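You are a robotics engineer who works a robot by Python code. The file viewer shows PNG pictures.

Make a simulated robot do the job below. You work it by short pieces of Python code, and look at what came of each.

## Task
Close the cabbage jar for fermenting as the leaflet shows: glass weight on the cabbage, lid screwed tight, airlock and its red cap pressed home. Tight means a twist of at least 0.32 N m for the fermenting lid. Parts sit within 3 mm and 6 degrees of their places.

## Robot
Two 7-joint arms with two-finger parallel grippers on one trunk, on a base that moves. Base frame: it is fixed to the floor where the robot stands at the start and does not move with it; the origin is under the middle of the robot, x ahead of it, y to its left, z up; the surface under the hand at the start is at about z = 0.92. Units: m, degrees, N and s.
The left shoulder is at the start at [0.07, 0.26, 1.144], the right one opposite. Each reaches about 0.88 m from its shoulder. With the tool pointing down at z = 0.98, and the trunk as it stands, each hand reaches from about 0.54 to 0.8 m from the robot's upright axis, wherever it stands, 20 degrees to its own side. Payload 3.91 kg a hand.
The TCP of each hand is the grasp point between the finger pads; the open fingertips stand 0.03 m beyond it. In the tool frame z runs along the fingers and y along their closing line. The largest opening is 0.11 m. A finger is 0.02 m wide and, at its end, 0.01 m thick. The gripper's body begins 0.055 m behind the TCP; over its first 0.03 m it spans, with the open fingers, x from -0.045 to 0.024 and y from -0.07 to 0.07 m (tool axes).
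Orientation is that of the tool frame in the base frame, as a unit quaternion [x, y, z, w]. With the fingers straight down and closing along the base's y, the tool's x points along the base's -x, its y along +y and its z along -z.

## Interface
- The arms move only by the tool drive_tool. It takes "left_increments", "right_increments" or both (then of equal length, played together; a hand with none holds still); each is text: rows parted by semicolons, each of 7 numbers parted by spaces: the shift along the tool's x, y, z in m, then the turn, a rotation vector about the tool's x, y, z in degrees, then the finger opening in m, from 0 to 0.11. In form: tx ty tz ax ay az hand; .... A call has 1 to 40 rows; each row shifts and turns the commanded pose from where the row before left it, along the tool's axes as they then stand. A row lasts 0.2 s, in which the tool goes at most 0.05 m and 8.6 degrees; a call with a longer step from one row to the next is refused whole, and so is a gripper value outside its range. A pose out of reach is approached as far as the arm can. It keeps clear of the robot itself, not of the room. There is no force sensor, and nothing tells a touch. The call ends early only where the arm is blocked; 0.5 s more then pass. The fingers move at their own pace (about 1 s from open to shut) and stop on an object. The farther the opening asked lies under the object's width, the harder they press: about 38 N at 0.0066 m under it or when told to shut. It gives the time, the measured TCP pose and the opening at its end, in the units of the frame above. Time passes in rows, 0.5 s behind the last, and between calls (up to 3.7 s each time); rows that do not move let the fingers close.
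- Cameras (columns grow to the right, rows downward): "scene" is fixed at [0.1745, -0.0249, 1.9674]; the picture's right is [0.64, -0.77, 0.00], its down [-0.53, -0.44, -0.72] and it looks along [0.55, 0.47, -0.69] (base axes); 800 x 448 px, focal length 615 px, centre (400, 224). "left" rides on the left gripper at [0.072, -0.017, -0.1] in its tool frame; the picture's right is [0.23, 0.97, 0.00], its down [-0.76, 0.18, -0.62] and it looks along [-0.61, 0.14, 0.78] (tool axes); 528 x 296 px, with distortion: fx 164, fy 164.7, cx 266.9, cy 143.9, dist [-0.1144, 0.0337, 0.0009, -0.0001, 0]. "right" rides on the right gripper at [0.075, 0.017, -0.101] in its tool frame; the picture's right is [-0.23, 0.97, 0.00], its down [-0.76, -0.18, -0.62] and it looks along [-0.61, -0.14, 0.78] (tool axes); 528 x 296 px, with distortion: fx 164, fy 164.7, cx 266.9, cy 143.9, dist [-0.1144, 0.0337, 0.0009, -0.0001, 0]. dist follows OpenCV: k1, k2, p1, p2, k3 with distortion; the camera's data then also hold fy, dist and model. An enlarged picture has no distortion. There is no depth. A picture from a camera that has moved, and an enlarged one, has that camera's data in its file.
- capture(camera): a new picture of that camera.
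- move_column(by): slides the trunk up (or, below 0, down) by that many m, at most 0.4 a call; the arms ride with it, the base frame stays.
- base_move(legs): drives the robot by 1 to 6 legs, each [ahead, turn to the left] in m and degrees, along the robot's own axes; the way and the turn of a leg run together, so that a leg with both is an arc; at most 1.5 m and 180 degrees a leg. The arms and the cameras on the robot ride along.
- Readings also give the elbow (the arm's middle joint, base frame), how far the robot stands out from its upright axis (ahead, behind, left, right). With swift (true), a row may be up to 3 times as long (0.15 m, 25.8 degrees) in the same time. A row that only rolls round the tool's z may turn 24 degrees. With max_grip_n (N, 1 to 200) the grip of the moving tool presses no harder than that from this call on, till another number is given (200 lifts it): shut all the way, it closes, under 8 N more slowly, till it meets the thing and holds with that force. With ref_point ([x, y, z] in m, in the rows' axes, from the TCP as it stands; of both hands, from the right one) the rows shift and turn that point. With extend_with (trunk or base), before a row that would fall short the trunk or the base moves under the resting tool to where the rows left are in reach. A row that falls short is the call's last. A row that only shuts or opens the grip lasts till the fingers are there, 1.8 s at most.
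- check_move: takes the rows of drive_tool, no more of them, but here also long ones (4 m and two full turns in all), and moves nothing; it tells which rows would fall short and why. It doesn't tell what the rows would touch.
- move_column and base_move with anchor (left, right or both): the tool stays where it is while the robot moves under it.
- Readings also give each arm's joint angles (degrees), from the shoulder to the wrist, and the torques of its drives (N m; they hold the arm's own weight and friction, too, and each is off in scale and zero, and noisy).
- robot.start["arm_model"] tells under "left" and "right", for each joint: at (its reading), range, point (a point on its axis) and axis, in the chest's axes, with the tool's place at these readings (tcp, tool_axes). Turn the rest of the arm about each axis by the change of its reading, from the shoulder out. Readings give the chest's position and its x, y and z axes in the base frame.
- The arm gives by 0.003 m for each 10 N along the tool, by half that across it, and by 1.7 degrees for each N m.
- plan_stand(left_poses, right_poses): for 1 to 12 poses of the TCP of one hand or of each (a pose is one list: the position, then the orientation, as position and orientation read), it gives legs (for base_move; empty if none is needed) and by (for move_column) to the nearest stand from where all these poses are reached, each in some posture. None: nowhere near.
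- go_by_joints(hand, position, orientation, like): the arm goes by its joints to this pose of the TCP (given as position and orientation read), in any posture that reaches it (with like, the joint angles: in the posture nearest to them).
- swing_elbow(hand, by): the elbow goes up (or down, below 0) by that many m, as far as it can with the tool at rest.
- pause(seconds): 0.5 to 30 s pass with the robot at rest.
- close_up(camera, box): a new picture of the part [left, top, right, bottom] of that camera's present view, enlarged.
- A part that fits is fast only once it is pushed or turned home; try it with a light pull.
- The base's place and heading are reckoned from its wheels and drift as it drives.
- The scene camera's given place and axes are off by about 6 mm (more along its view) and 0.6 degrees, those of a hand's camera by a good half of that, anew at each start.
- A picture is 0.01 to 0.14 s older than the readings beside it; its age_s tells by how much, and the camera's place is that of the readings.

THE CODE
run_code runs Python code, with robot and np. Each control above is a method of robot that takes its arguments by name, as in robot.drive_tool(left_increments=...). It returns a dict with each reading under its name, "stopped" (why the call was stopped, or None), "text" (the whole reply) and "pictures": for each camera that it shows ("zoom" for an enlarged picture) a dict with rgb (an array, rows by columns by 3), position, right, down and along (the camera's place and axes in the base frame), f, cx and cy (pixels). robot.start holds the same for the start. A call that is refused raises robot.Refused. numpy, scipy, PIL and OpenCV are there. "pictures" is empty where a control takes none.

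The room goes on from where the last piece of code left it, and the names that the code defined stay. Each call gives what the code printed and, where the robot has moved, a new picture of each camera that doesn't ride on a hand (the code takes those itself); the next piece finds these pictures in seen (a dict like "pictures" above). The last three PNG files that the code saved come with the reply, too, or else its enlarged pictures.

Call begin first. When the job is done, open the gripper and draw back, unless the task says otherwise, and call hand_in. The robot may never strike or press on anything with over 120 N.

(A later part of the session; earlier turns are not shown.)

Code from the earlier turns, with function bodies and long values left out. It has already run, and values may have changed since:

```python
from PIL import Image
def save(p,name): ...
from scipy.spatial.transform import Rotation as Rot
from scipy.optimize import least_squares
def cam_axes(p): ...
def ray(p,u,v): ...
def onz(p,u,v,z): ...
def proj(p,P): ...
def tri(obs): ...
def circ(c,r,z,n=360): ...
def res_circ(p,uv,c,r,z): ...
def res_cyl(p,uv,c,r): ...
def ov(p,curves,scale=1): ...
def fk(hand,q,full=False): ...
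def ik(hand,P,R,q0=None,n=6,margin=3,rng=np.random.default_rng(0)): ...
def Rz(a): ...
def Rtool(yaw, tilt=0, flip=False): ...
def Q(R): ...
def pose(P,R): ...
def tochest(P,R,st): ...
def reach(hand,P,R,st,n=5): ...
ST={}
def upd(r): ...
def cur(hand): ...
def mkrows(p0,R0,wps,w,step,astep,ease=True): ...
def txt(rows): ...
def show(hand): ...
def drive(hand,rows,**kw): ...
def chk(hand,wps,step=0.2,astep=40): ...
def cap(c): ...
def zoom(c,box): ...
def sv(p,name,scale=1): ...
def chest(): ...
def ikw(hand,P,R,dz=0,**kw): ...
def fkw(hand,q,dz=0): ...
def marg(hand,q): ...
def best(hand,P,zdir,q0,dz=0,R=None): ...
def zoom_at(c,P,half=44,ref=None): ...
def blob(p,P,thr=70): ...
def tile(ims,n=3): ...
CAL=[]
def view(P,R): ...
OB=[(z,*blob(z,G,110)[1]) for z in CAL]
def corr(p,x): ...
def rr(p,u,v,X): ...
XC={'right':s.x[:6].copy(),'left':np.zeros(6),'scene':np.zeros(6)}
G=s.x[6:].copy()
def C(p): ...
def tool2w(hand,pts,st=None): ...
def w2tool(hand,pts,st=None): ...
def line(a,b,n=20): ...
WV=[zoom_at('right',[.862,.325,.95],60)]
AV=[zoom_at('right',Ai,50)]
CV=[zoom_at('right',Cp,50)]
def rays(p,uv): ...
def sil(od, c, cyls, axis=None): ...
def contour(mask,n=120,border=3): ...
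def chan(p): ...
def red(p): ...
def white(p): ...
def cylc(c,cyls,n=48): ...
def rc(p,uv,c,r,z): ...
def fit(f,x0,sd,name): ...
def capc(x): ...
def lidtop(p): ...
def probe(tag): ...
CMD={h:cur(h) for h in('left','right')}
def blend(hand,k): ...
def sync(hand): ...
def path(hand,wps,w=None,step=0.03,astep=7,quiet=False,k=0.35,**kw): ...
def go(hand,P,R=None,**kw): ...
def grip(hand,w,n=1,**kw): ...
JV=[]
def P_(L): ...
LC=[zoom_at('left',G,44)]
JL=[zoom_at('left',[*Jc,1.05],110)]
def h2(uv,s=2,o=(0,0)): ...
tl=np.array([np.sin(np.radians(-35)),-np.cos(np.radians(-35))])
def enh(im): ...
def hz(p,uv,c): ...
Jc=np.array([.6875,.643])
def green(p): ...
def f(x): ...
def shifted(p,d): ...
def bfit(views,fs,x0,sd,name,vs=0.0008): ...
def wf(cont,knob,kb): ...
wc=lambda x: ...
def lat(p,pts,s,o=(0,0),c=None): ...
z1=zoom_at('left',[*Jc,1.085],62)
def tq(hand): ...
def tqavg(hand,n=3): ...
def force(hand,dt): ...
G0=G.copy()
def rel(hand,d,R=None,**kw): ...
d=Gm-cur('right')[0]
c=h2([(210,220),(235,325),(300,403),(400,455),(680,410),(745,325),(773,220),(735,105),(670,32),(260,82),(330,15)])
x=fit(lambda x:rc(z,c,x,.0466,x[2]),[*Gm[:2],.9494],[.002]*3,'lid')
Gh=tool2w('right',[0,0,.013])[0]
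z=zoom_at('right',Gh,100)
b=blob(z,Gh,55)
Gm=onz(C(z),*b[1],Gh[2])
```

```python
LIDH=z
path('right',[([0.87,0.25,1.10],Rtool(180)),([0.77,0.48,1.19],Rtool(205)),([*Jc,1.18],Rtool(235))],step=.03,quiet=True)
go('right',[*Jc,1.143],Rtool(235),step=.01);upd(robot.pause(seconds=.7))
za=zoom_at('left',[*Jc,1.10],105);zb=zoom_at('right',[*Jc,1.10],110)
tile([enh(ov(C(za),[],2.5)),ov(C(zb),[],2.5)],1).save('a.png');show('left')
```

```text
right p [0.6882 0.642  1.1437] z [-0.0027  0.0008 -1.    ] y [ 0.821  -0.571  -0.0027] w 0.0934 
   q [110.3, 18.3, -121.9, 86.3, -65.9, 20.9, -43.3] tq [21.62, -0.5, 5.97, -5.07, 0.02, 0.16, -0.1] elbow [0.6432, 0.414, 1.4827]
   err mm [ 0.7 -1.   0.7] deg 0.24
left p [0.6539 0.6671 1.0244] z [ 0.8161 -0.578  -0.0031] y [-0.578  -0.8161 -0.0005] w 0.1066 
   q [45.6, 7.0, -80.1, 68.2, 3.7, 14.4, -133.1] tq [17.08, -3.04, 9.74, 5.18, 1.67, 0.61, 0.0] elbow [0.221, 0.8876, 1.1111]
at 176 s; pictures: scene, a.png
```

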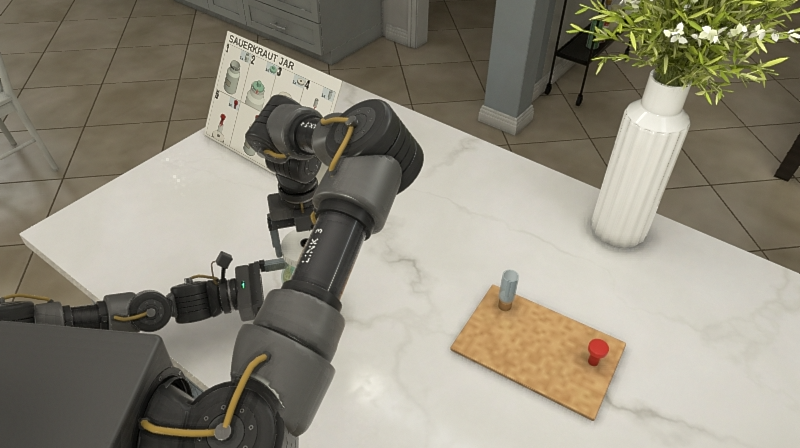

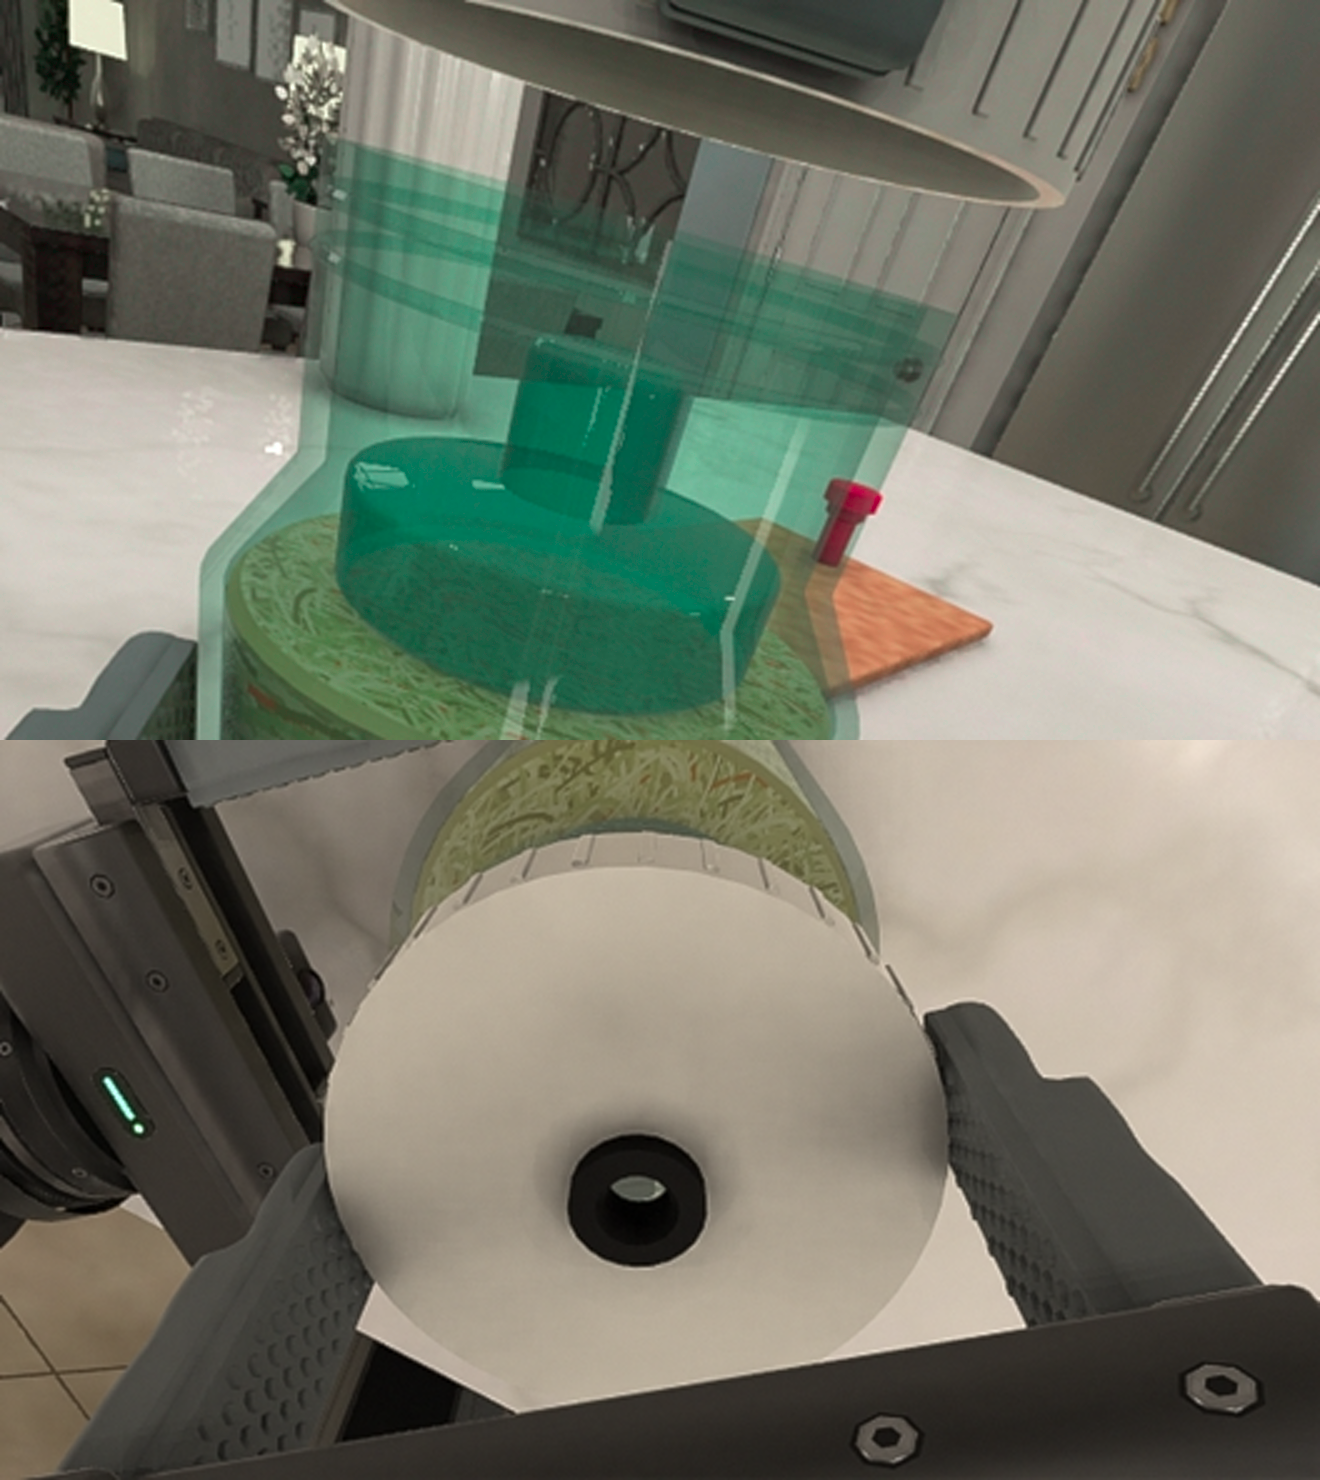

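```python
a=lat(zb,[(324,1130),(948,1140)],2.5,(0,740));print('lid lat (right cam)',a[:,0],a[:,0].mean())
c=h2([(390,935),(400,880),(420,830),(880,945),(870,885),(850,835)],2.5,(0,740));print('shoulder',rc(zb,c,Jc,.054,1.044))
go('right',[*Jc,1.138],Rtool(235),quiet=True,k=0);upd(robot.pause(seconds=.5));z235=zoom_at('left',[*Jc,1.10],105);print(cur('right')[0])
go('right',[*Jc,1.138],Rtool(345),k=0);upd(robot.pause(seconds=.7))
za=zoom_at('left',[*Jc,1.10],105)
tile([enh(ov(C(z235),[],2.5)),enh(ov(C(za),[],2.5))],1).save('a.png')
```

```text
lid lat (right cam) [ 0.0419 -0.045 ] -0.0015297770204173167
shoulder [ 0.0021  0.0017  0.0016 -0.0011 -0.001  -0.0006]
[0.6877 0.642  1.1381]
right p [0.6882 0.6419 1.1383] z [ 0.0003  0.002  -1.    ] y [0.2579 0.9662 0.002 ] w 0.0934 
   q [113.6, 16.0, -130.0, 87.7, -57.7, 23.9, -149.5] tq [21.91, -0.69, 5.77, -5.24, -0.18, 0.28, -0.12] elbow [0.6357, 0.4273, 1.4993]
   err mm [ 0.7 -1.1  0.3] deg 0.13
at 182 s; pictures: scene, a.png
```

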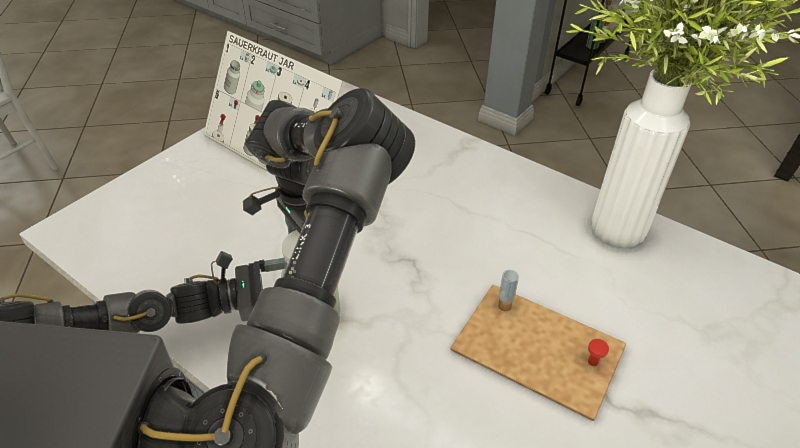

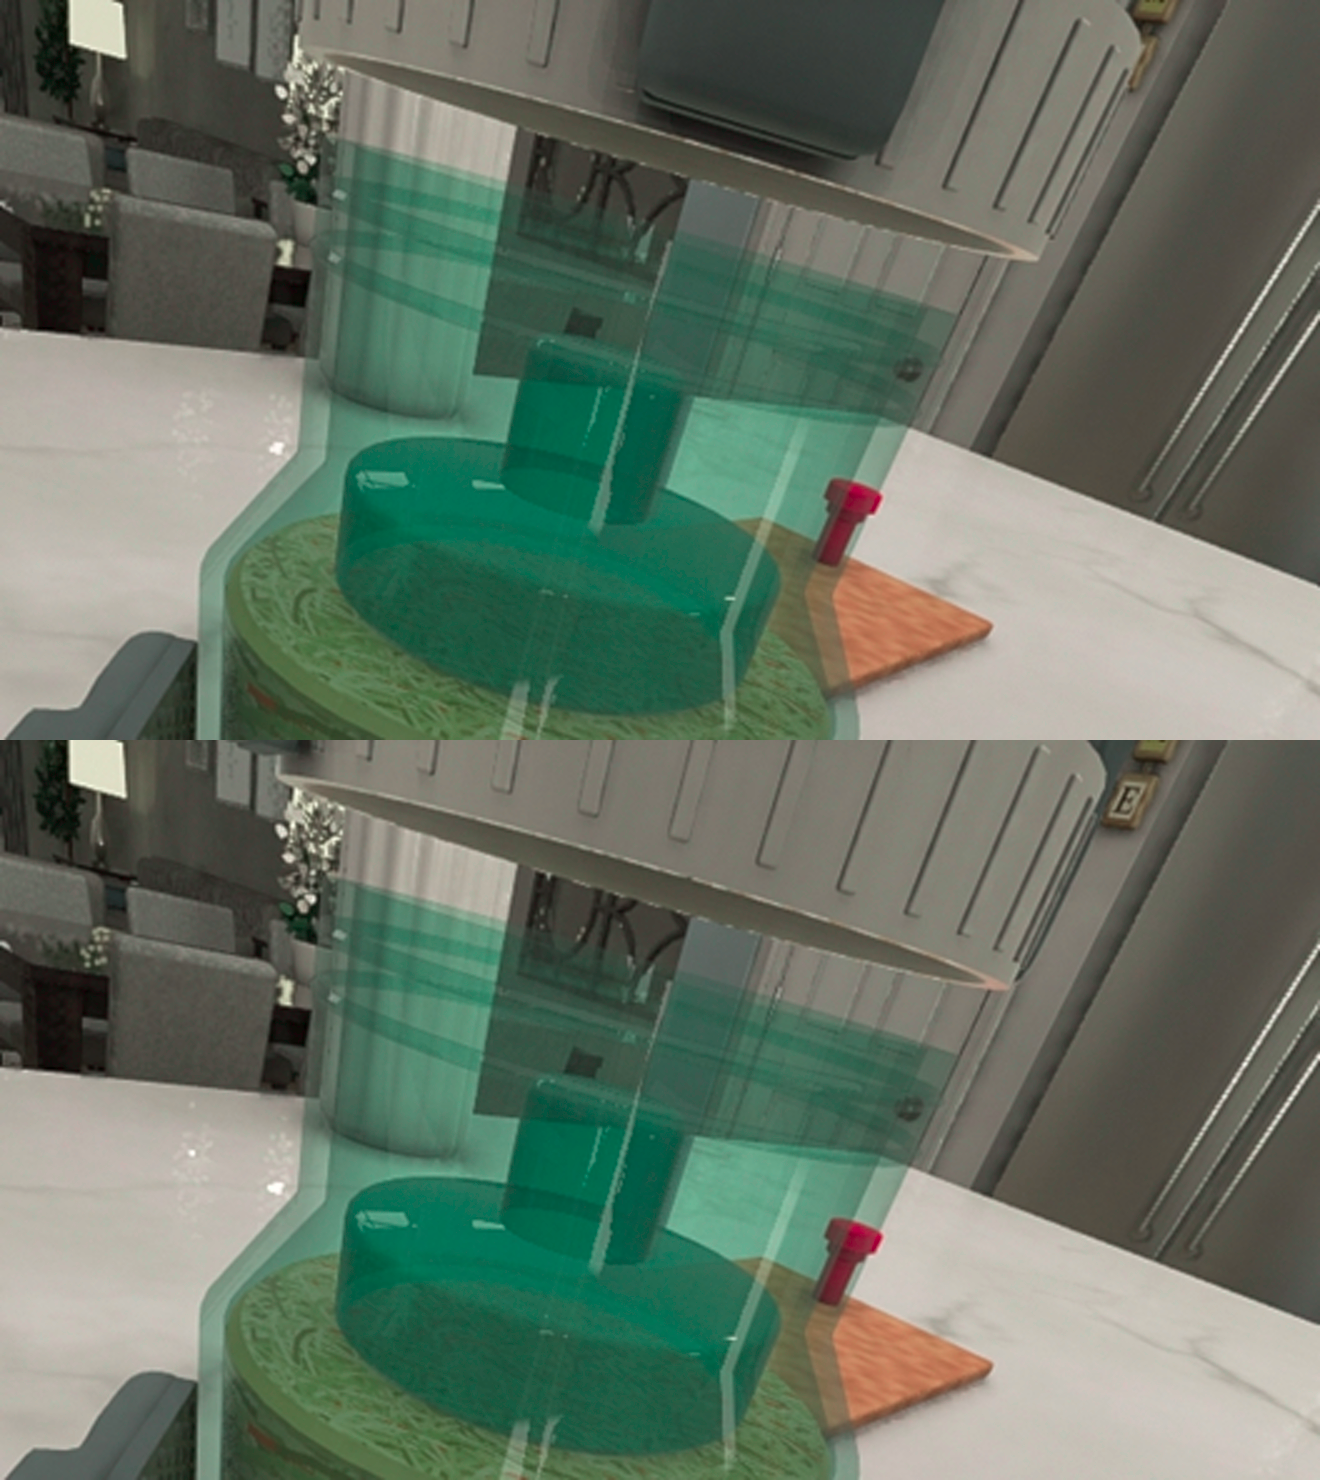

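```python
EC=[(345,za,cur('right')[0])]
ref=za['full']
for y in (290,235,180,125,70):
    go('right',[*Jc,1.138],Rtool(y),quiet=True,k=0);upd(robot.pause(seconds=.5));EC.append((y,zoom_at('left',[*Jc,1.10],105,ref),cur('right')[0]));print(y,cur('right')[0],ST['right_joint angles'])
tile([ov(e[1],[],2.5)[:330] for e in EC],1).save('a.png')
```

```text
290 [0.6871 0.6434 1.1389] [109.2, 18.4, -120.5, 85.6, -67.0, 20.0, -99.0]
235 [0.6896 0.643  1.1393] [106.9, 19.5, -116.1, 84.9, -70.9, 17.6, -45.6]
180 [0.6877 0.6423 1.1376] [106.1, 19.6, -114.9, 84.7, -72.0, 16.7, 9.4]
125 [0.6878 0.6423 1.1375] [105.7, 19.7, -114.0, 84.5, -72.9, 16.3, 64.0]
70 [0.6879 0.6425 1.1374] [107.7, 19.0, -117.8, 85.3, -69.5, 18.3, 120.3]
at 195 s; pictures: scene, a.png
```

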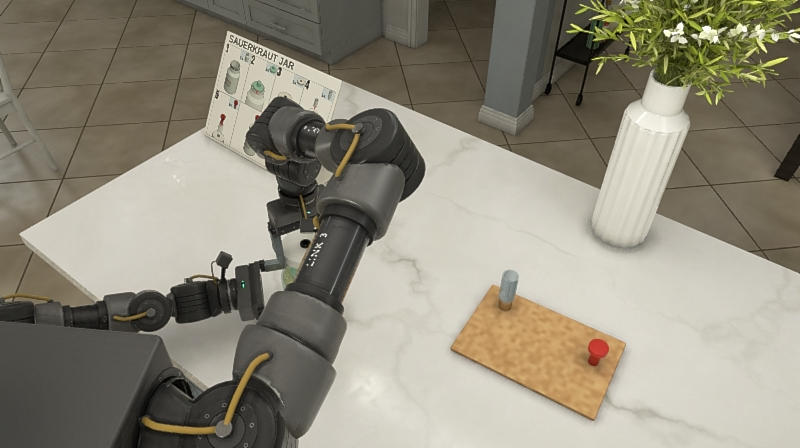

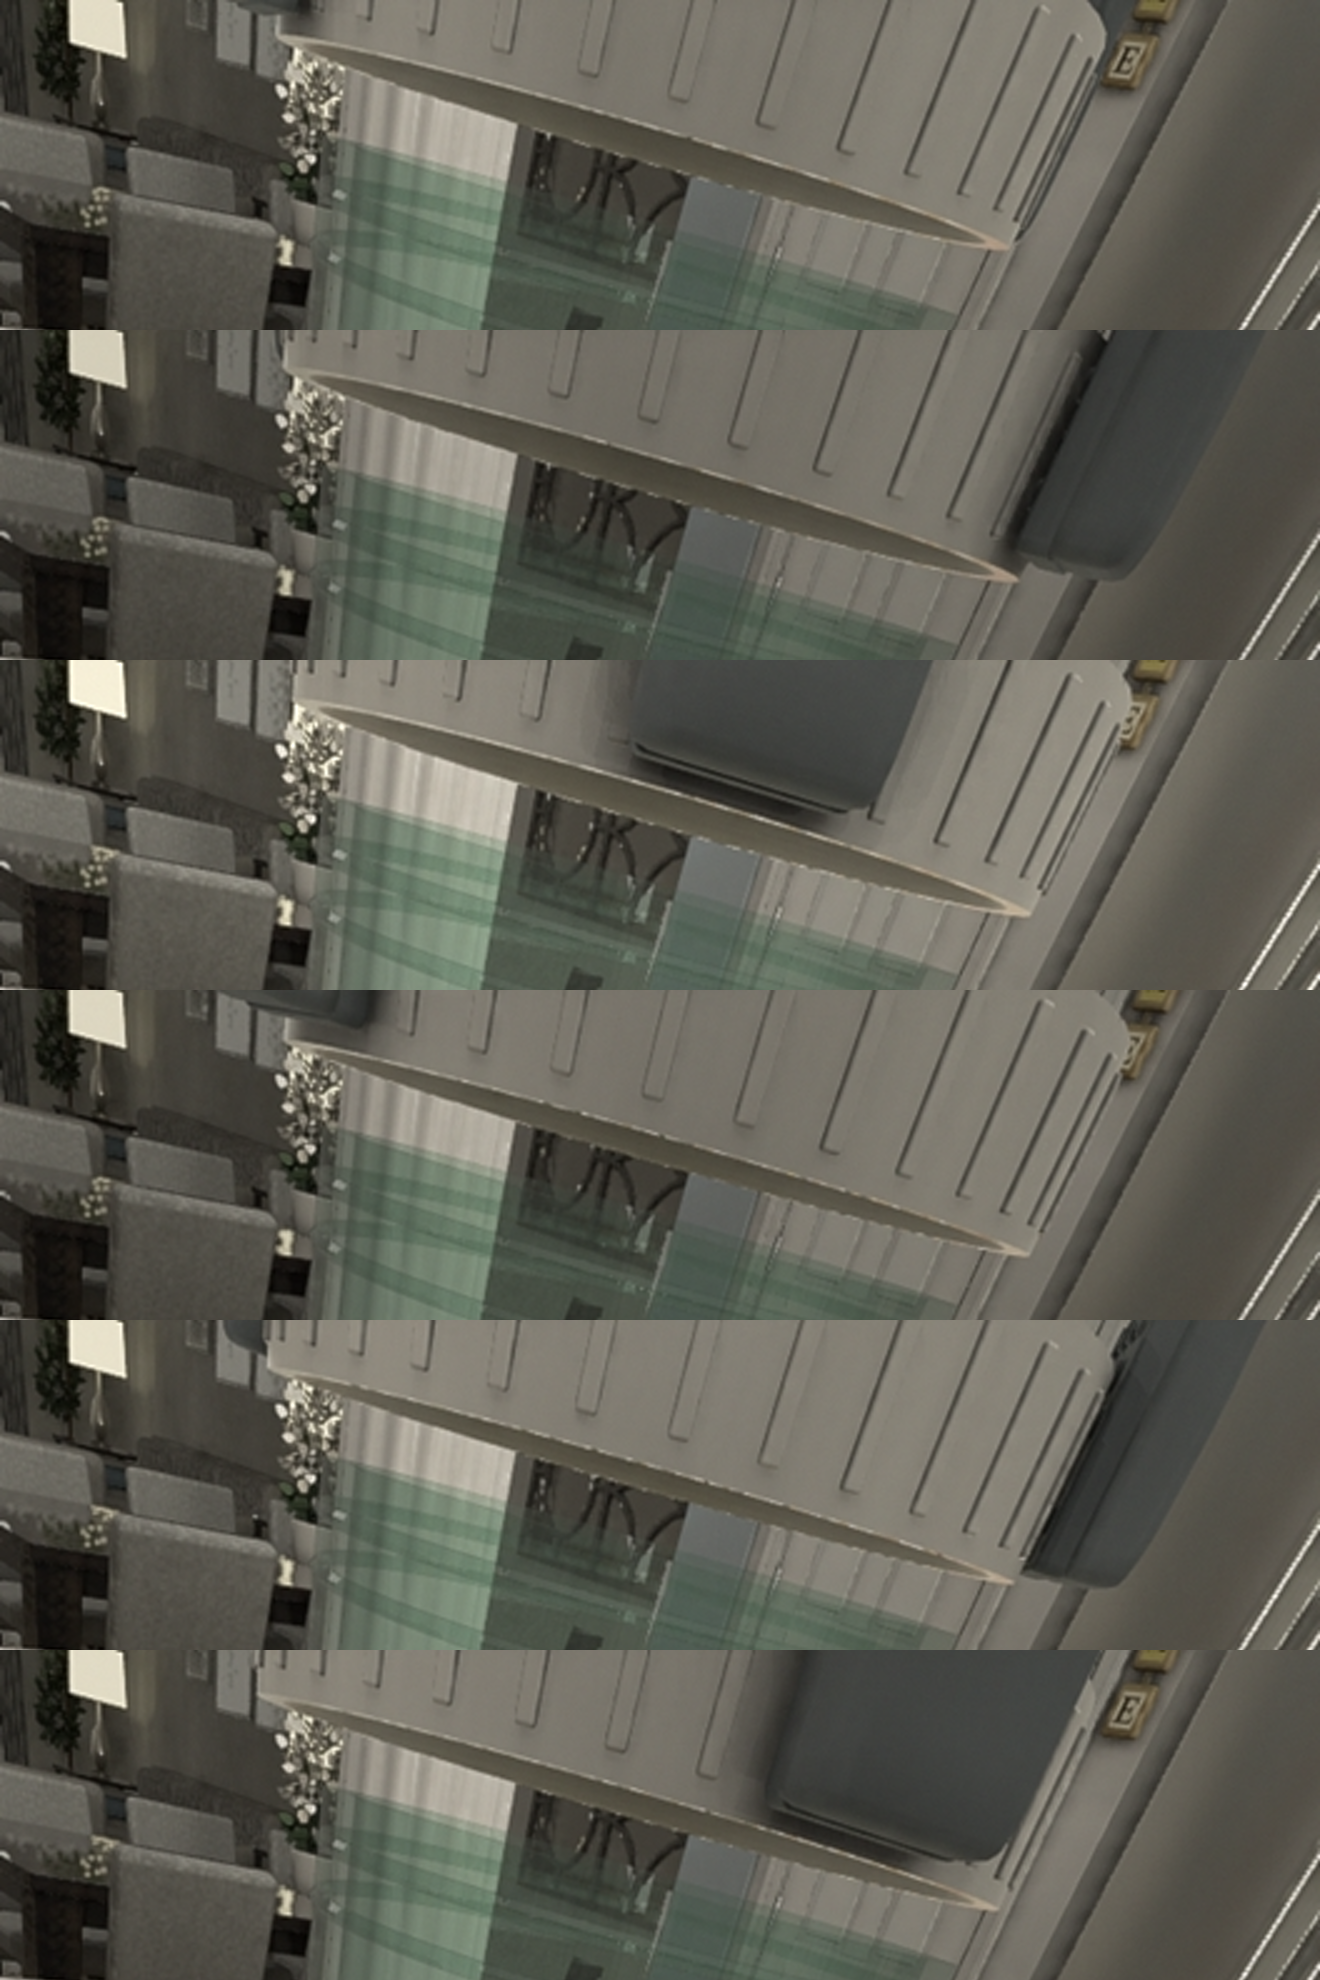

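```python
cor=[((278,37),(1009,249)),((286,40),(1019,250)),((294,46),(1031,255)),((286,53),(1029,265)),((268,48),(1013,262)),((257,43),(998,260))]
jl=lat(za,[(331,138),(957,313),(299,455),(833,598)],2.5);print('jar',jl,jl[:,0].mean())
A_=[];b_=[]
for (y,p,tp),c in zip(EC,cor):
    a=lat(p,c,2.5);R=Rtool(y);print(y,'lat %.4f half %.4f z'%(a[:,0].mean(),np.diff(a[:,0])[0]/2),a[:,1],'tcp lat %.4f'%((tp[:2]-Jc)@tl))
    A_.append([1,R[:2,0]@tl,R[:2,1]@tl]);b_.append(a[:,0].mean())
x,*_=np.linalg.lstsq(np.array(A_),np.array(b_),rcond=None);print('axis lat, ecc x, ecc y',x,np.array(A_)@x-b_)
Gh=tool2w('right',[0,0,.013])[0]
z=zoom_at('right',Gh,100);b=blob(z,Gh,55);print(b,w2tool('right',onz(C(z),*b[1],Gh[2])))
sv(z,'a.png',2)
```

```text
jar [[-0.0412  1.0988]
 [ 0.0396  1.0986]
 [-0.0423  1.0631]
 [ 0.0401  1.0628]] -0.000936988063489512
345 lat -0.0028 half 0.0448 z [1.1062 1.1056] tcp lat 0.0005
290 lat -0.0019 half 0.0449 z [1.1062 1.1057] tcp lat -0.0001
235 lat -0.0007 half 0.0452 z [1.1059 1.1056] tcp lat -0.0012
180 lat -0.0010 half 0.0457 z [1.1051 1.1047] tcp lat 0.0005
125 lat -0.0028 half 0.0458 z [1.1051 1.1046] tcp lat 0.0004
70 lat -0.0042 half 0.0456 z [1.1052 1.1044] tcp lat 0.0002
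axis lat, ecc x, ecc y [-0.0024 -0.0017  0.0002] [-0.0004  0.0003  0.     -0.0002  0.      0.0002]
(np.float64(17.021735440293078), array([247.7239, 150.6946]), 2866.5) [[-0.0029 -0.0017  0.013 ]]
at 195 s; pictures: a.png
```

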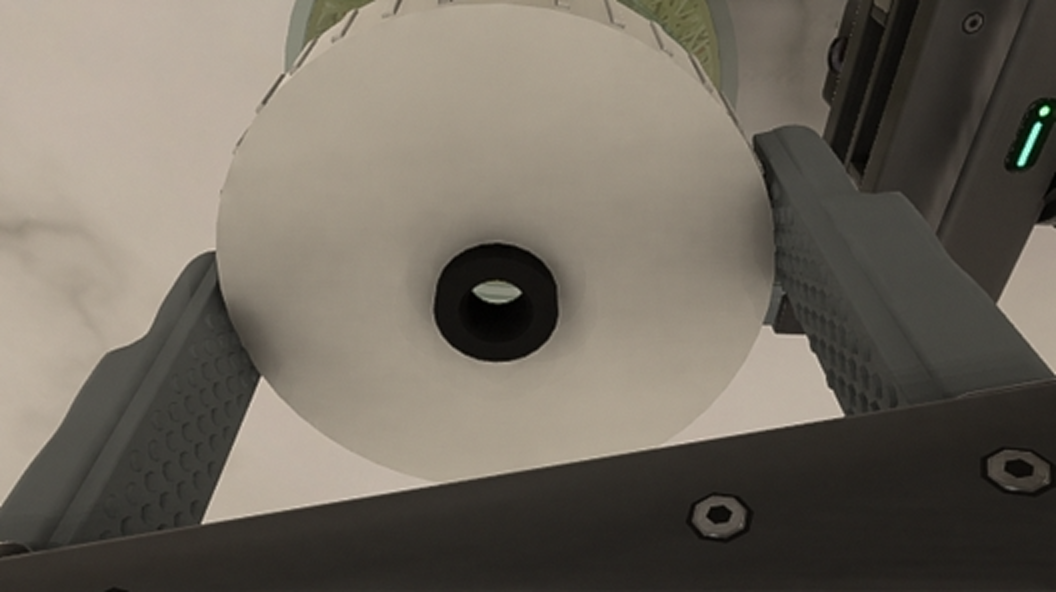

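```python
def camtool(p):
    h=p['cam'];R=Rot.from_quat(p['ST'][h+'_orientation']).as_matrix()
    return w2tool(h,p['position'],p['ST'])[0]*1000, cam_axes(p)@R
for p in CAL+WV+JV+[LIDH,zb,z]:
    t,A=camtool(p);print(np.round(t,1),np.round(A[2],4),np.round(A[0],4),p.get('age_s'),p['f'],p['cx'],p['cy'])
r=robot.close_up(camera='right',box=[100,50,300,162]);print(r['text'])
```

```text
[  75.6   16.2 -102.3] [-0.6078 -0.1396  0.7816] [-0.2248  0.9744 -0.0008] 0.021 870.6 240.2 629.2
[  75.5   17.  -102.1] [-0.6056 -0.1389  0.7836] [-0.225   0.9744 -0.0011] 0.044 921.3 364.5 510.0
[  74.    16.  -100.6] [-0.6075 -0.143   0.7814] [-0.2274  0.9738  0.0014] 0.04 930.3 376.0 397.8
[  74.6   16.6 -100.6] [-0.6061 -0.1428  0.7825] [-0.228   0.9737  0.0012] 0.038 905.4 445.1 517.1
[  74.5   15.7 -101. ] [-0.6079 -0.1421  0.7812] [-0.2272  0.974   0.0004] 0.052 941.3 383.8 433.7
[  75.2   18.5 -101.1] [-0.6081 -0.1425  0.7809] [-0.2278  0.9737  0.0002] 0.021 898.6 192.9 588.3
[  75.9   19.6 -101.9] [-0.6097 -0.1415  0.78  ] [-0.2261  0.9741 -0.0002] 0.05 881.8 84.7 583.0
[ 72.4  18.5 -99.5] [-0.6075 -0.1397  0.782 ] [-0.2265  0.974  -0.0017] 0.029 895.2 101.2 498.4
[  75.1   18.3 -101.8] [-0.6064 -0.1432  0.7822] [-0.2276  0.9738  0.0019] 0.042 900.3 169.5 578.2
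[  74.3   16.3 -101.1] [-0.608  -0.1401  0.7814] [-0.2271  0.9739 -0.0021] 0.023 957.8 287.5 382.4
[  74.2   16.3 -101.9] [-0.6079 -0.1422  0.7811] [-0.2268  0.974   0.0006] 0.033 946.9 281.4 451.6
[  75.7   16.8 -102.9] [-0.6078 -0.1404  0.7815] [-0.2273  0.9739 -0.002 ] 0.04 828.0 368.9 792.9
[ 74.8  16.7 -99.9] [-0.606  -0.1424  0.7826] [-0.2279  0.9737  0.0008] 0.048 876.9 559.3 483.3
[  75.2   17.8 -100.2] [-0.6059 -0.1406  0.7831] [-0.2263  0.9741 -0.0003] 0.024 804.2 10.6 718.8
[  75.    18.4 -102.1] [-0.6071 -0.1417  0.782 ] [-0.2267  0.9741  0.0005] 0.043 668.2 285.4 393.3
[  74.2   16.1 -101. ] [-0.6084 -0.141   0.7811] [-0.2287  0.9734 -0.0025] 0.041 820.8 353.6 400.7
[  76.1   17.1 -100.8] [-0.6071 -0.1432  0.7816] [-0.2282  0.9736  0.0009] 0.051 692.7 258.9 337.4
[  74.5   17.5 -100.8] [-0.6064 -0.1417  0.7824] [-0.2285  0.9735 -0.0007] 0.035 501.5 270.3 329.3
[  74.6   16.2 -100.5] [-0.6061 -0.1398  0.7829] [-0.227   0.9738 -0.0019] 0.02 504.2 260.1 320.3
[  74.2   16.4 -102.1] [-0.6072 -0.1386  0.7825] [-0.2258  0.9741 -0.0027] 0.038 501.5 256.7 329.3
[  75.8   18.9 -101.7] [-0.6071 -0.1421  0.7819] [-0.2271  0.9738  0.0005] 0.052 506.1 266.9 329.0
[  76.5   18.4 -100.9] [-0.6071 -0.1398  0.7822] [-0.2237  0.9747  0.0004] 0.036 408.0 266.3 177.5
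[  76.5   17.6 -100.8] [-0.6059 -0.1416  0.7829] [-0.2268  0.974   0.0006] 0.037 363.6 266.2 219.5
[  73.    15.7 -101.5] [-0.6076 -0.1421  0.7815] [-0.2279  0.9737 -0.    ] 0.022 406.8 260.8 190.8
2.40 times; it has an f, cx and cy of its own
at 195 s; pictures: 345_zoom.png
```

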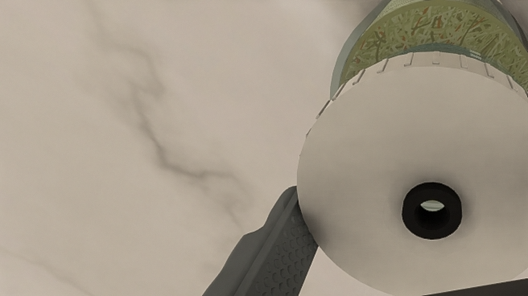

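```python
def meanT(ps):
    T=[camtool(p) for p in ps];A=np.mean([a for t,a in T],0);U,_,V=np.linalg.svd(A);return np.mean([t for t,a in T],0)/1000,U@V
T0={'right':meanT(CAL+WV+JV+AV+CV+[LIDH,zb,z])}
T0['right']=(np.array([.0749,.0171,-.1011]),T0['right'][1])
tL,AL=meanT(JL+LC+[e[1] for e in EC]+[z1,z235]);print(tL,AL,T0['right'])
T0['left']=(np.array([.072,-.017,-.100]),AL)
def Ct(p):
    q=dict(p);t,A=T0[p['cam']];q['position']=t;q['right'],q['down'],q['along']=A;return corr(q,XC[p['cam']])
def avgpose(p):
    if p['cam']=='scene' or p.get('avg'):return p
    h=p['cam'];R=Rot.from_quat(p['ST'][h+'_orientation']).as_matrix();t,A=T0[h];q=dict(p)
    q['position']=(np.array(p['position'])+np.array(p['ST'][h+'_position'])+R@t)/2
    U,_,V=np.linalg.svd(cam_axes(p)+A@R.T);q['right'],q['down'],q['along']=U@V;q['avg']=True;return q
def C(p): return corr(avgpose(p),XC[p['cam']])
def shifted(p,d):
    q=dict(avgpose(p));q['position']=np.array(q['position'])+d;return q
uvh=blob(z,Gh,55)[1];zh=z
def f(x):
    XC['right']=x[:6]
    P=onz(Ct(zh),*uvh,x[9])
    return np.r_[np.concatenate([rr(C(z_),u,v,x[6:9]) for z_,u,v in OB])/0.0005,(P[0]+.0017)/.0004,(P[1]-.0001)/.0003,(x[9]-.013)/.0012,x[:3]/0.003,x[3:6]/np.radians(.35)]
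x_old=XC['right'].copy();print('before',onz(Ct(zh),*uvh,.013))
s=least_squares(f,np.r_[x_old,G0,.013],x_scale=.001);XC['right']=s.x[:6].copy();G0=s.x[6:9].copy()
print(s.x[:3]*1000,np.degrees(s.x[3:6]),s.x[6:],np.round(s.fun,1),onz(Ct(zh),*uvh,s.x[9]))
```

```text
[ 0.0713 -0.0167 -0.0994] [[ 0.228   0.9737  0.    ]
 [-0.7611  0.1782 -0.6236]
 [-0.6072  0.1422  0.7817]] (array([ 0.0749,  0.0171, -0.1011]), array([[-0.2271,  0.9739, -0.0002],
       [-0.7614, -0.1777, -0.6234],
       [-0.6072, -0.1414,  0.7819]]))
before [-0.0006 -0.0001  0.013 ]
[ 5.3597  3.5835 -0.6906] [0.2366 0.0823 0.0828] [0.8856 0.2226 0.9516 0.0126] [ 0.9 -1.1 -0.2 -0.5 -0.7  0.   0.2  1.4  0.5 -0.7 -1.1 -0.4  0.1  0.4
  0.1  0.6  1.6 -0.4  1.2 -0.2  0.2 -0.9 -0.5 -0.1 -0.2 -1.2  0.3  0.4
 -0.8 -0.3 -0.3  0.5  0.   0.1 -0.1  0.  -0.6  0.8  0.3 -0.2  1.  -0.2
 -0.  -0.4 -0.4  1.8  1.2 -0.2  0.7  0.2  0.2] [-0.0017 -0.      0.0126]
at 195 s; pictures: none, as the robot has not moved
```

```python
go('right',[*Jc,1.138],Rtool(55),quiet=True,k=0);upd(robot.pause(seconds=.5));j55=zoom_at('right',[*Jc,1.04],66);print(cur('right')[0])
go('right',[*Jc,1.138],Rtool(145),quiet=True,k=0);upd(robot.pause(seconds=.5));j145=zoom_at('right',[*Jc,1.04],66);print(cur('right')[0])
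go('right',[*Jc,1.138],Rtool(235),quiet=True,k=0);upd(robot.pause(seconds=.5));j235=zoom_at('right',[*Jc,1.04],66);print(cur('right')[0])
tile([ov(p,[],2)[:420] for p in (j55,j145,j235)],1).save('a.png')
```

```text
[0.6874 0.6423 1.1376]
[0.6885 0.6431 1.1382]
[0.689  0.6436 1.1381]
at 204 s; pictures: scene, a.png
```

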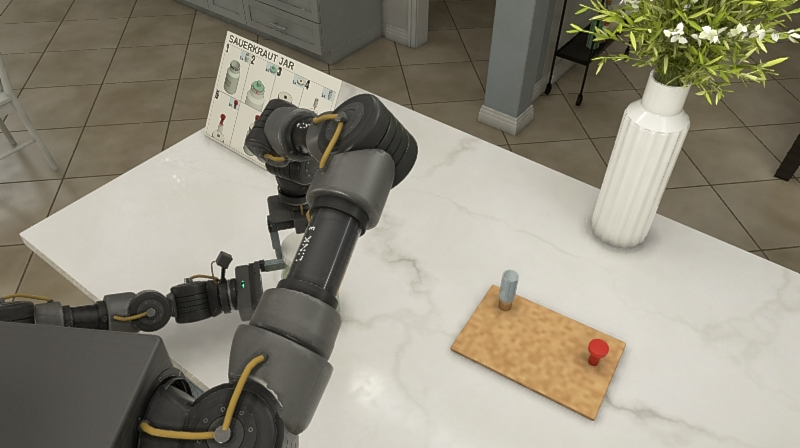

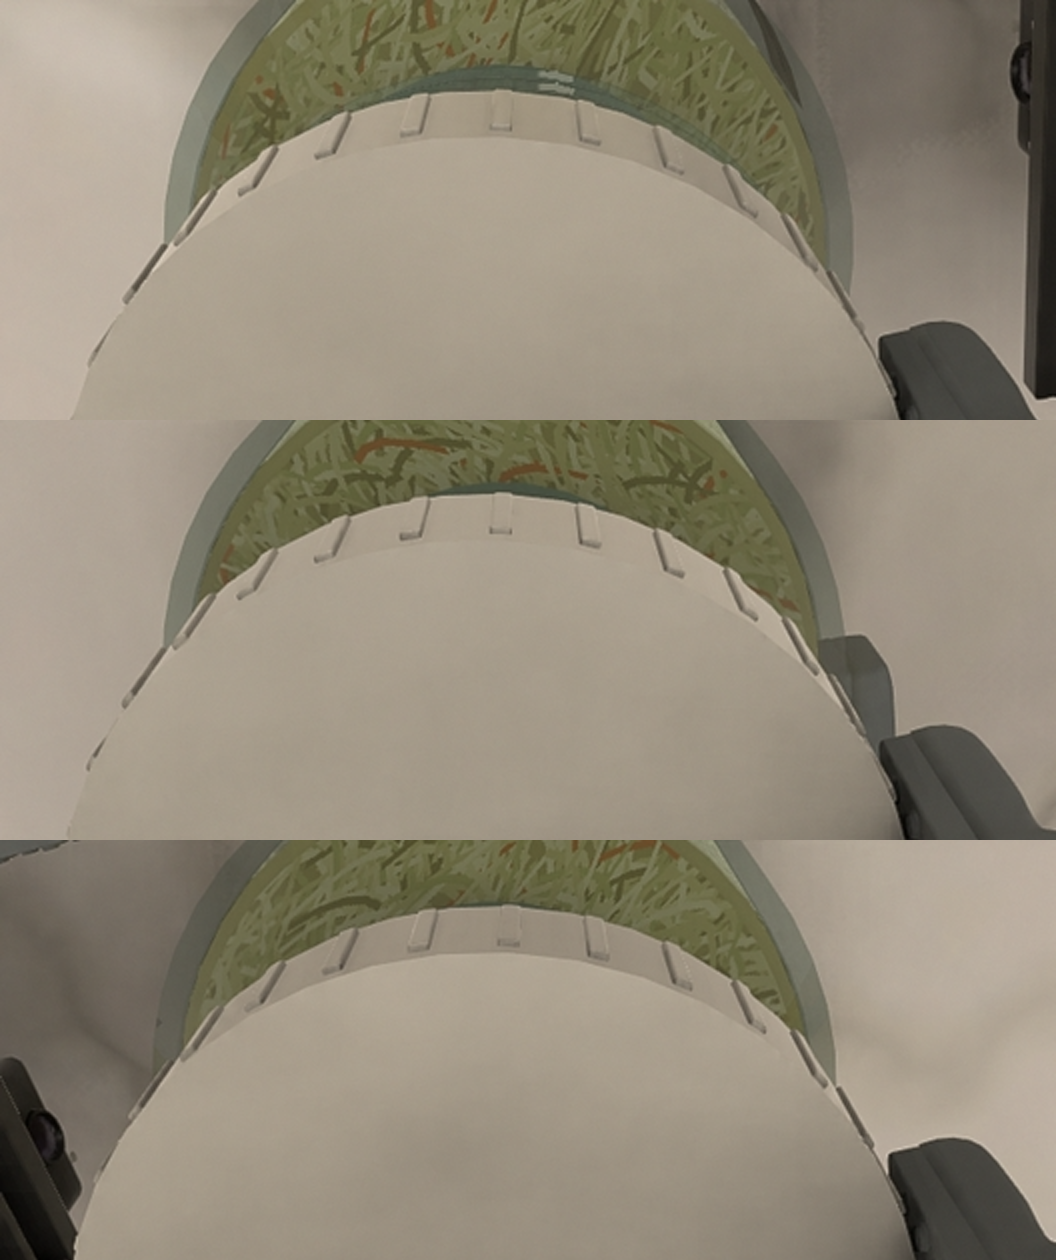

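```python
def Cv(p,R=None):
    # camera in a frame centred on the TCP with world axes (uses only the orientation, no position noise)
    q=Ct(p)
    if R is None: R=Rot.from_quat(p['ST'][p['cam']+'_orientation']).as_matrix()
    q['position']=R@q['position'];q['right'],q['down'],q['along']=cam_axes(q)@R.T;return q
pts=[[(164,235),(172,160),(200,85),(853,270),(849,205),(828,125)],[(164,640),(175,575),(203,500),(848,695),(844,635),(822,550)],[(152,1070),(158,1000),(182,925),(835,1075),(828,1010),(806,935)]]
for p,pt,o,y in zip((j55,j145,j235),pts,(0,420,840),(55,145,235)):
    q=Cv(p,Rtool(y));uv=h2(pt,2,(0,o))
    s=least_squares(lambda x:np.r_[res_circ(q,uv,x,.0542,-.094)],[0,0]);print(y,'jar - tcp (mm)',s.x*1000,'in tool',s.x@Rtool(y)[:2,:2]*1000,s.fun*1000)
```

```text
55 jar - tcp (mm) [-2.8542 -0.3734] in tool [1.943  2.1239] [ 0.4624  0.2859 -0.148   0.8151  0.1445 -0.3994]
145 jar - tcp (mm) [-1.3145 -0.2807] in tool [-0.9157  0.9839] [ 0.4276  0.0942  0.0444  0.8753  0.103  -0.4899]
235 jar - tcp (mm) [-1.2152  1.5196] in tool [ 0.5478 -1.867 ] [ 0.2806  0.0557 -0.1863  0.1676 -0.047   0.0603]
at 204 s; pictures: none, as the robot has not moved
```

```python
Ja=np.array([.6851,.6431]);ecc=np.array([-.0017,0,0])
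def lidpose(y,z): R=Rtool(y);return (np.r_[Ja,z]-R@ecc,R)
path('right',[lidpose(290,1.138),lidpose(345,1.138)],k=0,quiet=True)
path('right',[lidpose(345,1.135)],k=0);t0=tqavg('right')
za=zoom_at('left',[*Jc,1.10],105,ref)
for z in (1.132,1.129,1.126,1.124,1.122,1.120,1.118,1.116,1.114):
    path('right',[lidpose(345,z)],quiet=True,k=0);t=tqavg('right',2);F=force('right',t-t0);print(z,cur('right')[0],np.round(t,2),np.round(F,1))
    if F[2]<-3.5:break
zc=z
za2=zoom_at('left',[*Jc,1.10],105,ref)
tile([enh(ov(C(za),[],2.5))[:500],enh(ov(C(za2),[],2.5))[:620]],1).save('a.png')
```

```text
right p [0.6837 0.6437 1.1358] z [ 0.0022  0.0017 -1.    ] y [0.2637 0.9646 0.0022] w 0.0934 
   q [113.3, 15.9, -129.7, 88.4, -57.6, 23.1, -148.4] tq [21.19, 0.02, 5.47, -4.96, 0.07, 0.15, -0.06] elbow [0.6342, 0.4244, 1.5016]
   err mm [0.2421 0.16   0.8   ] deg 0.33
1.132 [0.6847 0.6442 1.1327] [21.33 -0.43  5.65 -5.28 -0.01  0.15 -0.14] [-0.  -0.   0.2]
1.129 [0.6853 0.6437 1.1293] [21.14 -0.52  5.8  -5.42  0.    0.18 -0.11] [-0.1  0.1  0.2]
1.126 [0.684  0.6444 1.1268] [20.78 -0.24  5.56 -5.24  0.06  0.22 -0.13] [-0.4  0.1 -0.7]
1.124 [0.6828 0.6438 1.1249] [21.38 -0.34  5.8  -5.28  0.04  0.12 -0.08] [-0.   0.2  0.3]
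1.122 [0.6842 0.6439 1.1224] [20.81 -0.43  5.38 -5.92  0.29 -0.24 -0.08] [ 1.7  1.7 -2. ]
1.12 [0.6842 0.6438 1.1224] [18.22 -0.71  4.68 -4.7   0.26 -0.06 -0.11] [ 0.6  1.3 -6.6]
at 216 s; pictures: scene, a.png
```

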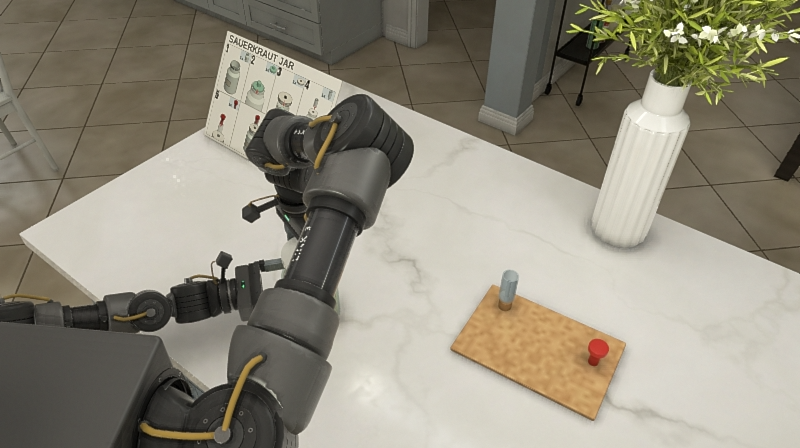

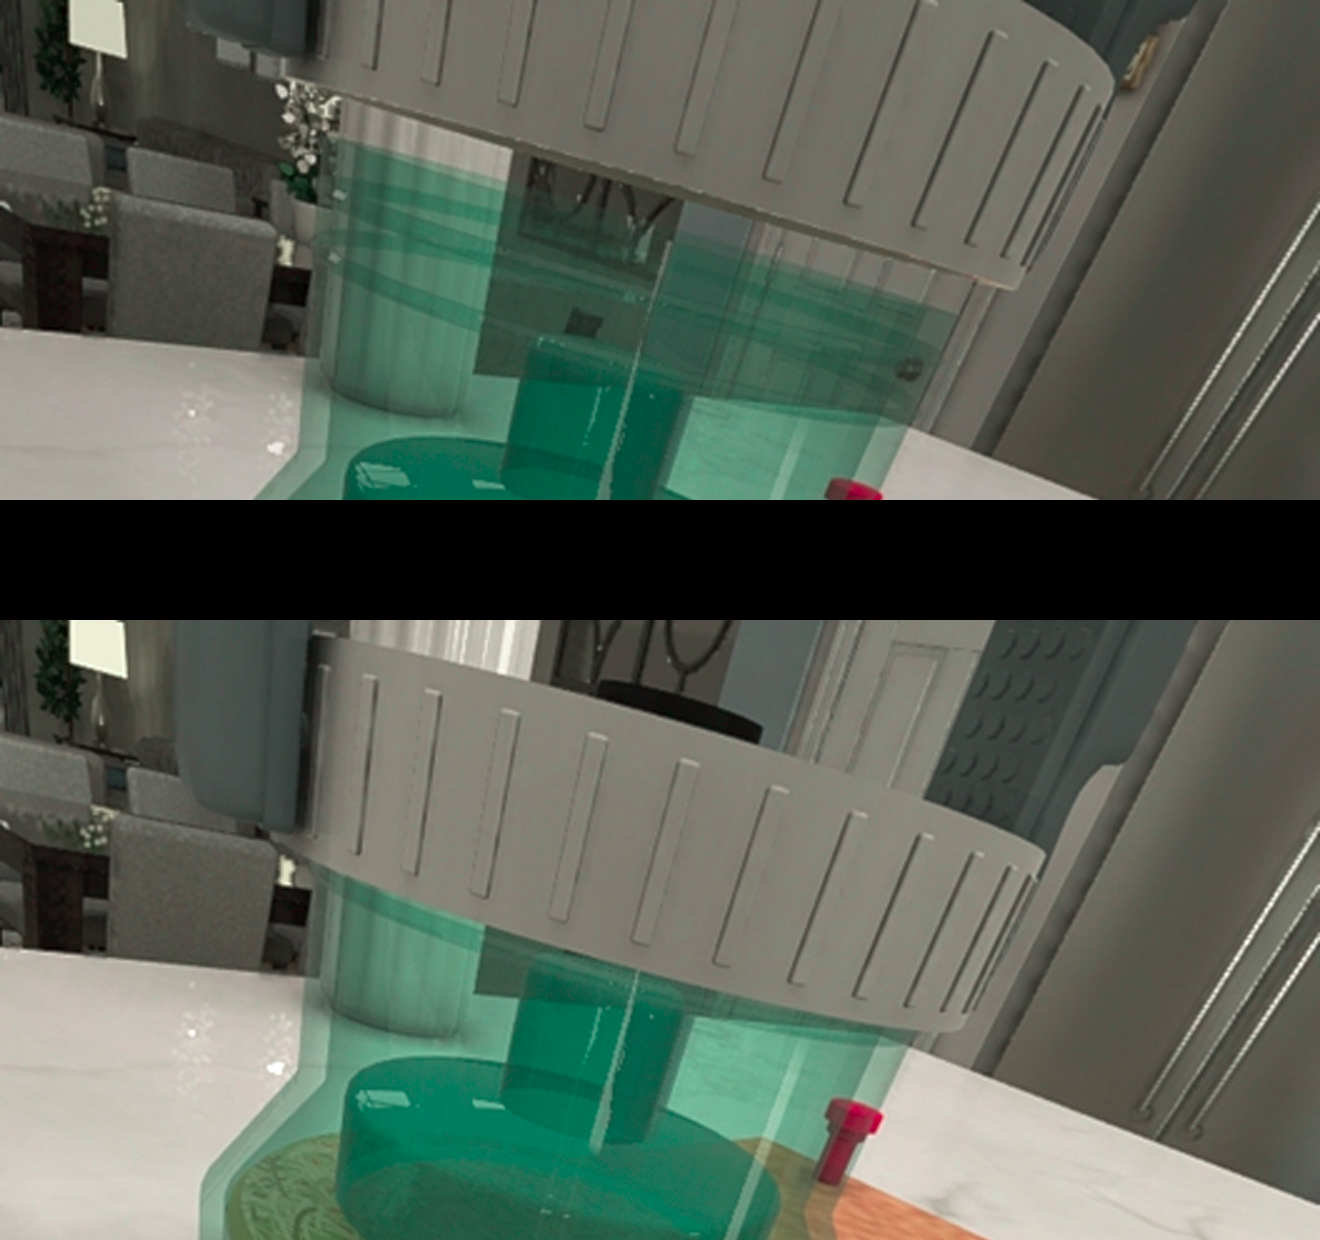

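```python
yaw=345;zc=1.1205;tl1=tqavg('left',2)
def myaw(): R=cur('right')[1];return np.degrees(np.arctan2(-R[1,0],-R[0,0]))%360
def turn(dy,dz=0,n=None):
    global yaw,zc
    n=n or max(1,int(np.ceil(abs(dy)/5)))
    wps=[lidpose(yaw-dy*(i+1)/n,zc+dz*(i+1)/n) for i in range(n)]
    r=path('right',wps,quiet=True,k=0);yaw-=dy;zc+=dz
    t=tqavg('right',2);F=force('right',t-t0)
    lag=(myaw()-yaw+180)%360-180
    print('yaw %.0f lag %.1f zc %.4f'%(yaw,lag,zc),cur('right')[0],'q7 %.0f'%ST['right_joint angles'][6],'t7 %.2f'%(t[6]-t0[6]),'F',np.round(F,1),'w',ST['right_gripper_width'],'| L',np.round(force('left',tq('left')-tl1),1),cur('left')[0])
    return t[6]-t0[6],F,lag,r
for i in range(4):
    t7,F,lag,r=turn(25,-0.0003)
    if abs(t7)>0.3 or r['stopped']:break
za2=zoom_at('left',[*Jc,1.10],105,ref)
tile([enh(ov(C(za2),[],2.5))],1).save('a.png')
```

```text
yaw 320 lag -0.1 zc 1.1202 [0.684  0.6449 1.1219] q7 -126 t7 0.07 F [ 0.3  0.1 -3.3] w 0.0934 | L [0.4 0.4 0.1] [0.6538 0.6673 1.0244]
yaw 295 lag -0.1 zc 1.1199 [0.6853 0.6438 1.123 ] q7 -102 t7 0.06 F [-2.3 -1.2 -5.5] w 0.0934 | L [ 2.5  0.4 -1.8] [0.6538 0.6673 1.0244]
yaw 270 lag -0.0 zc 1.1196 [0.6863 0.6456 1.122 ] q7 -80 t7 -0.03 F [-2.9 -0.1 -5.9] w 0.0934 | L [-1.6  1.7  0.9] [0.6538 0.6673 1.0244]
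yaw 245 lag -0.0 zc 1.1193 [0.6872 0.6443 1.1221] q7 -56 t7 0.07 F [-2.4 -1.4 -3.1] w 0.0934 | L [ 1.6  1.4 -0.8] [0.6538 0.6673 1.0244]
at 224 s; pictures: scene, a.png
```

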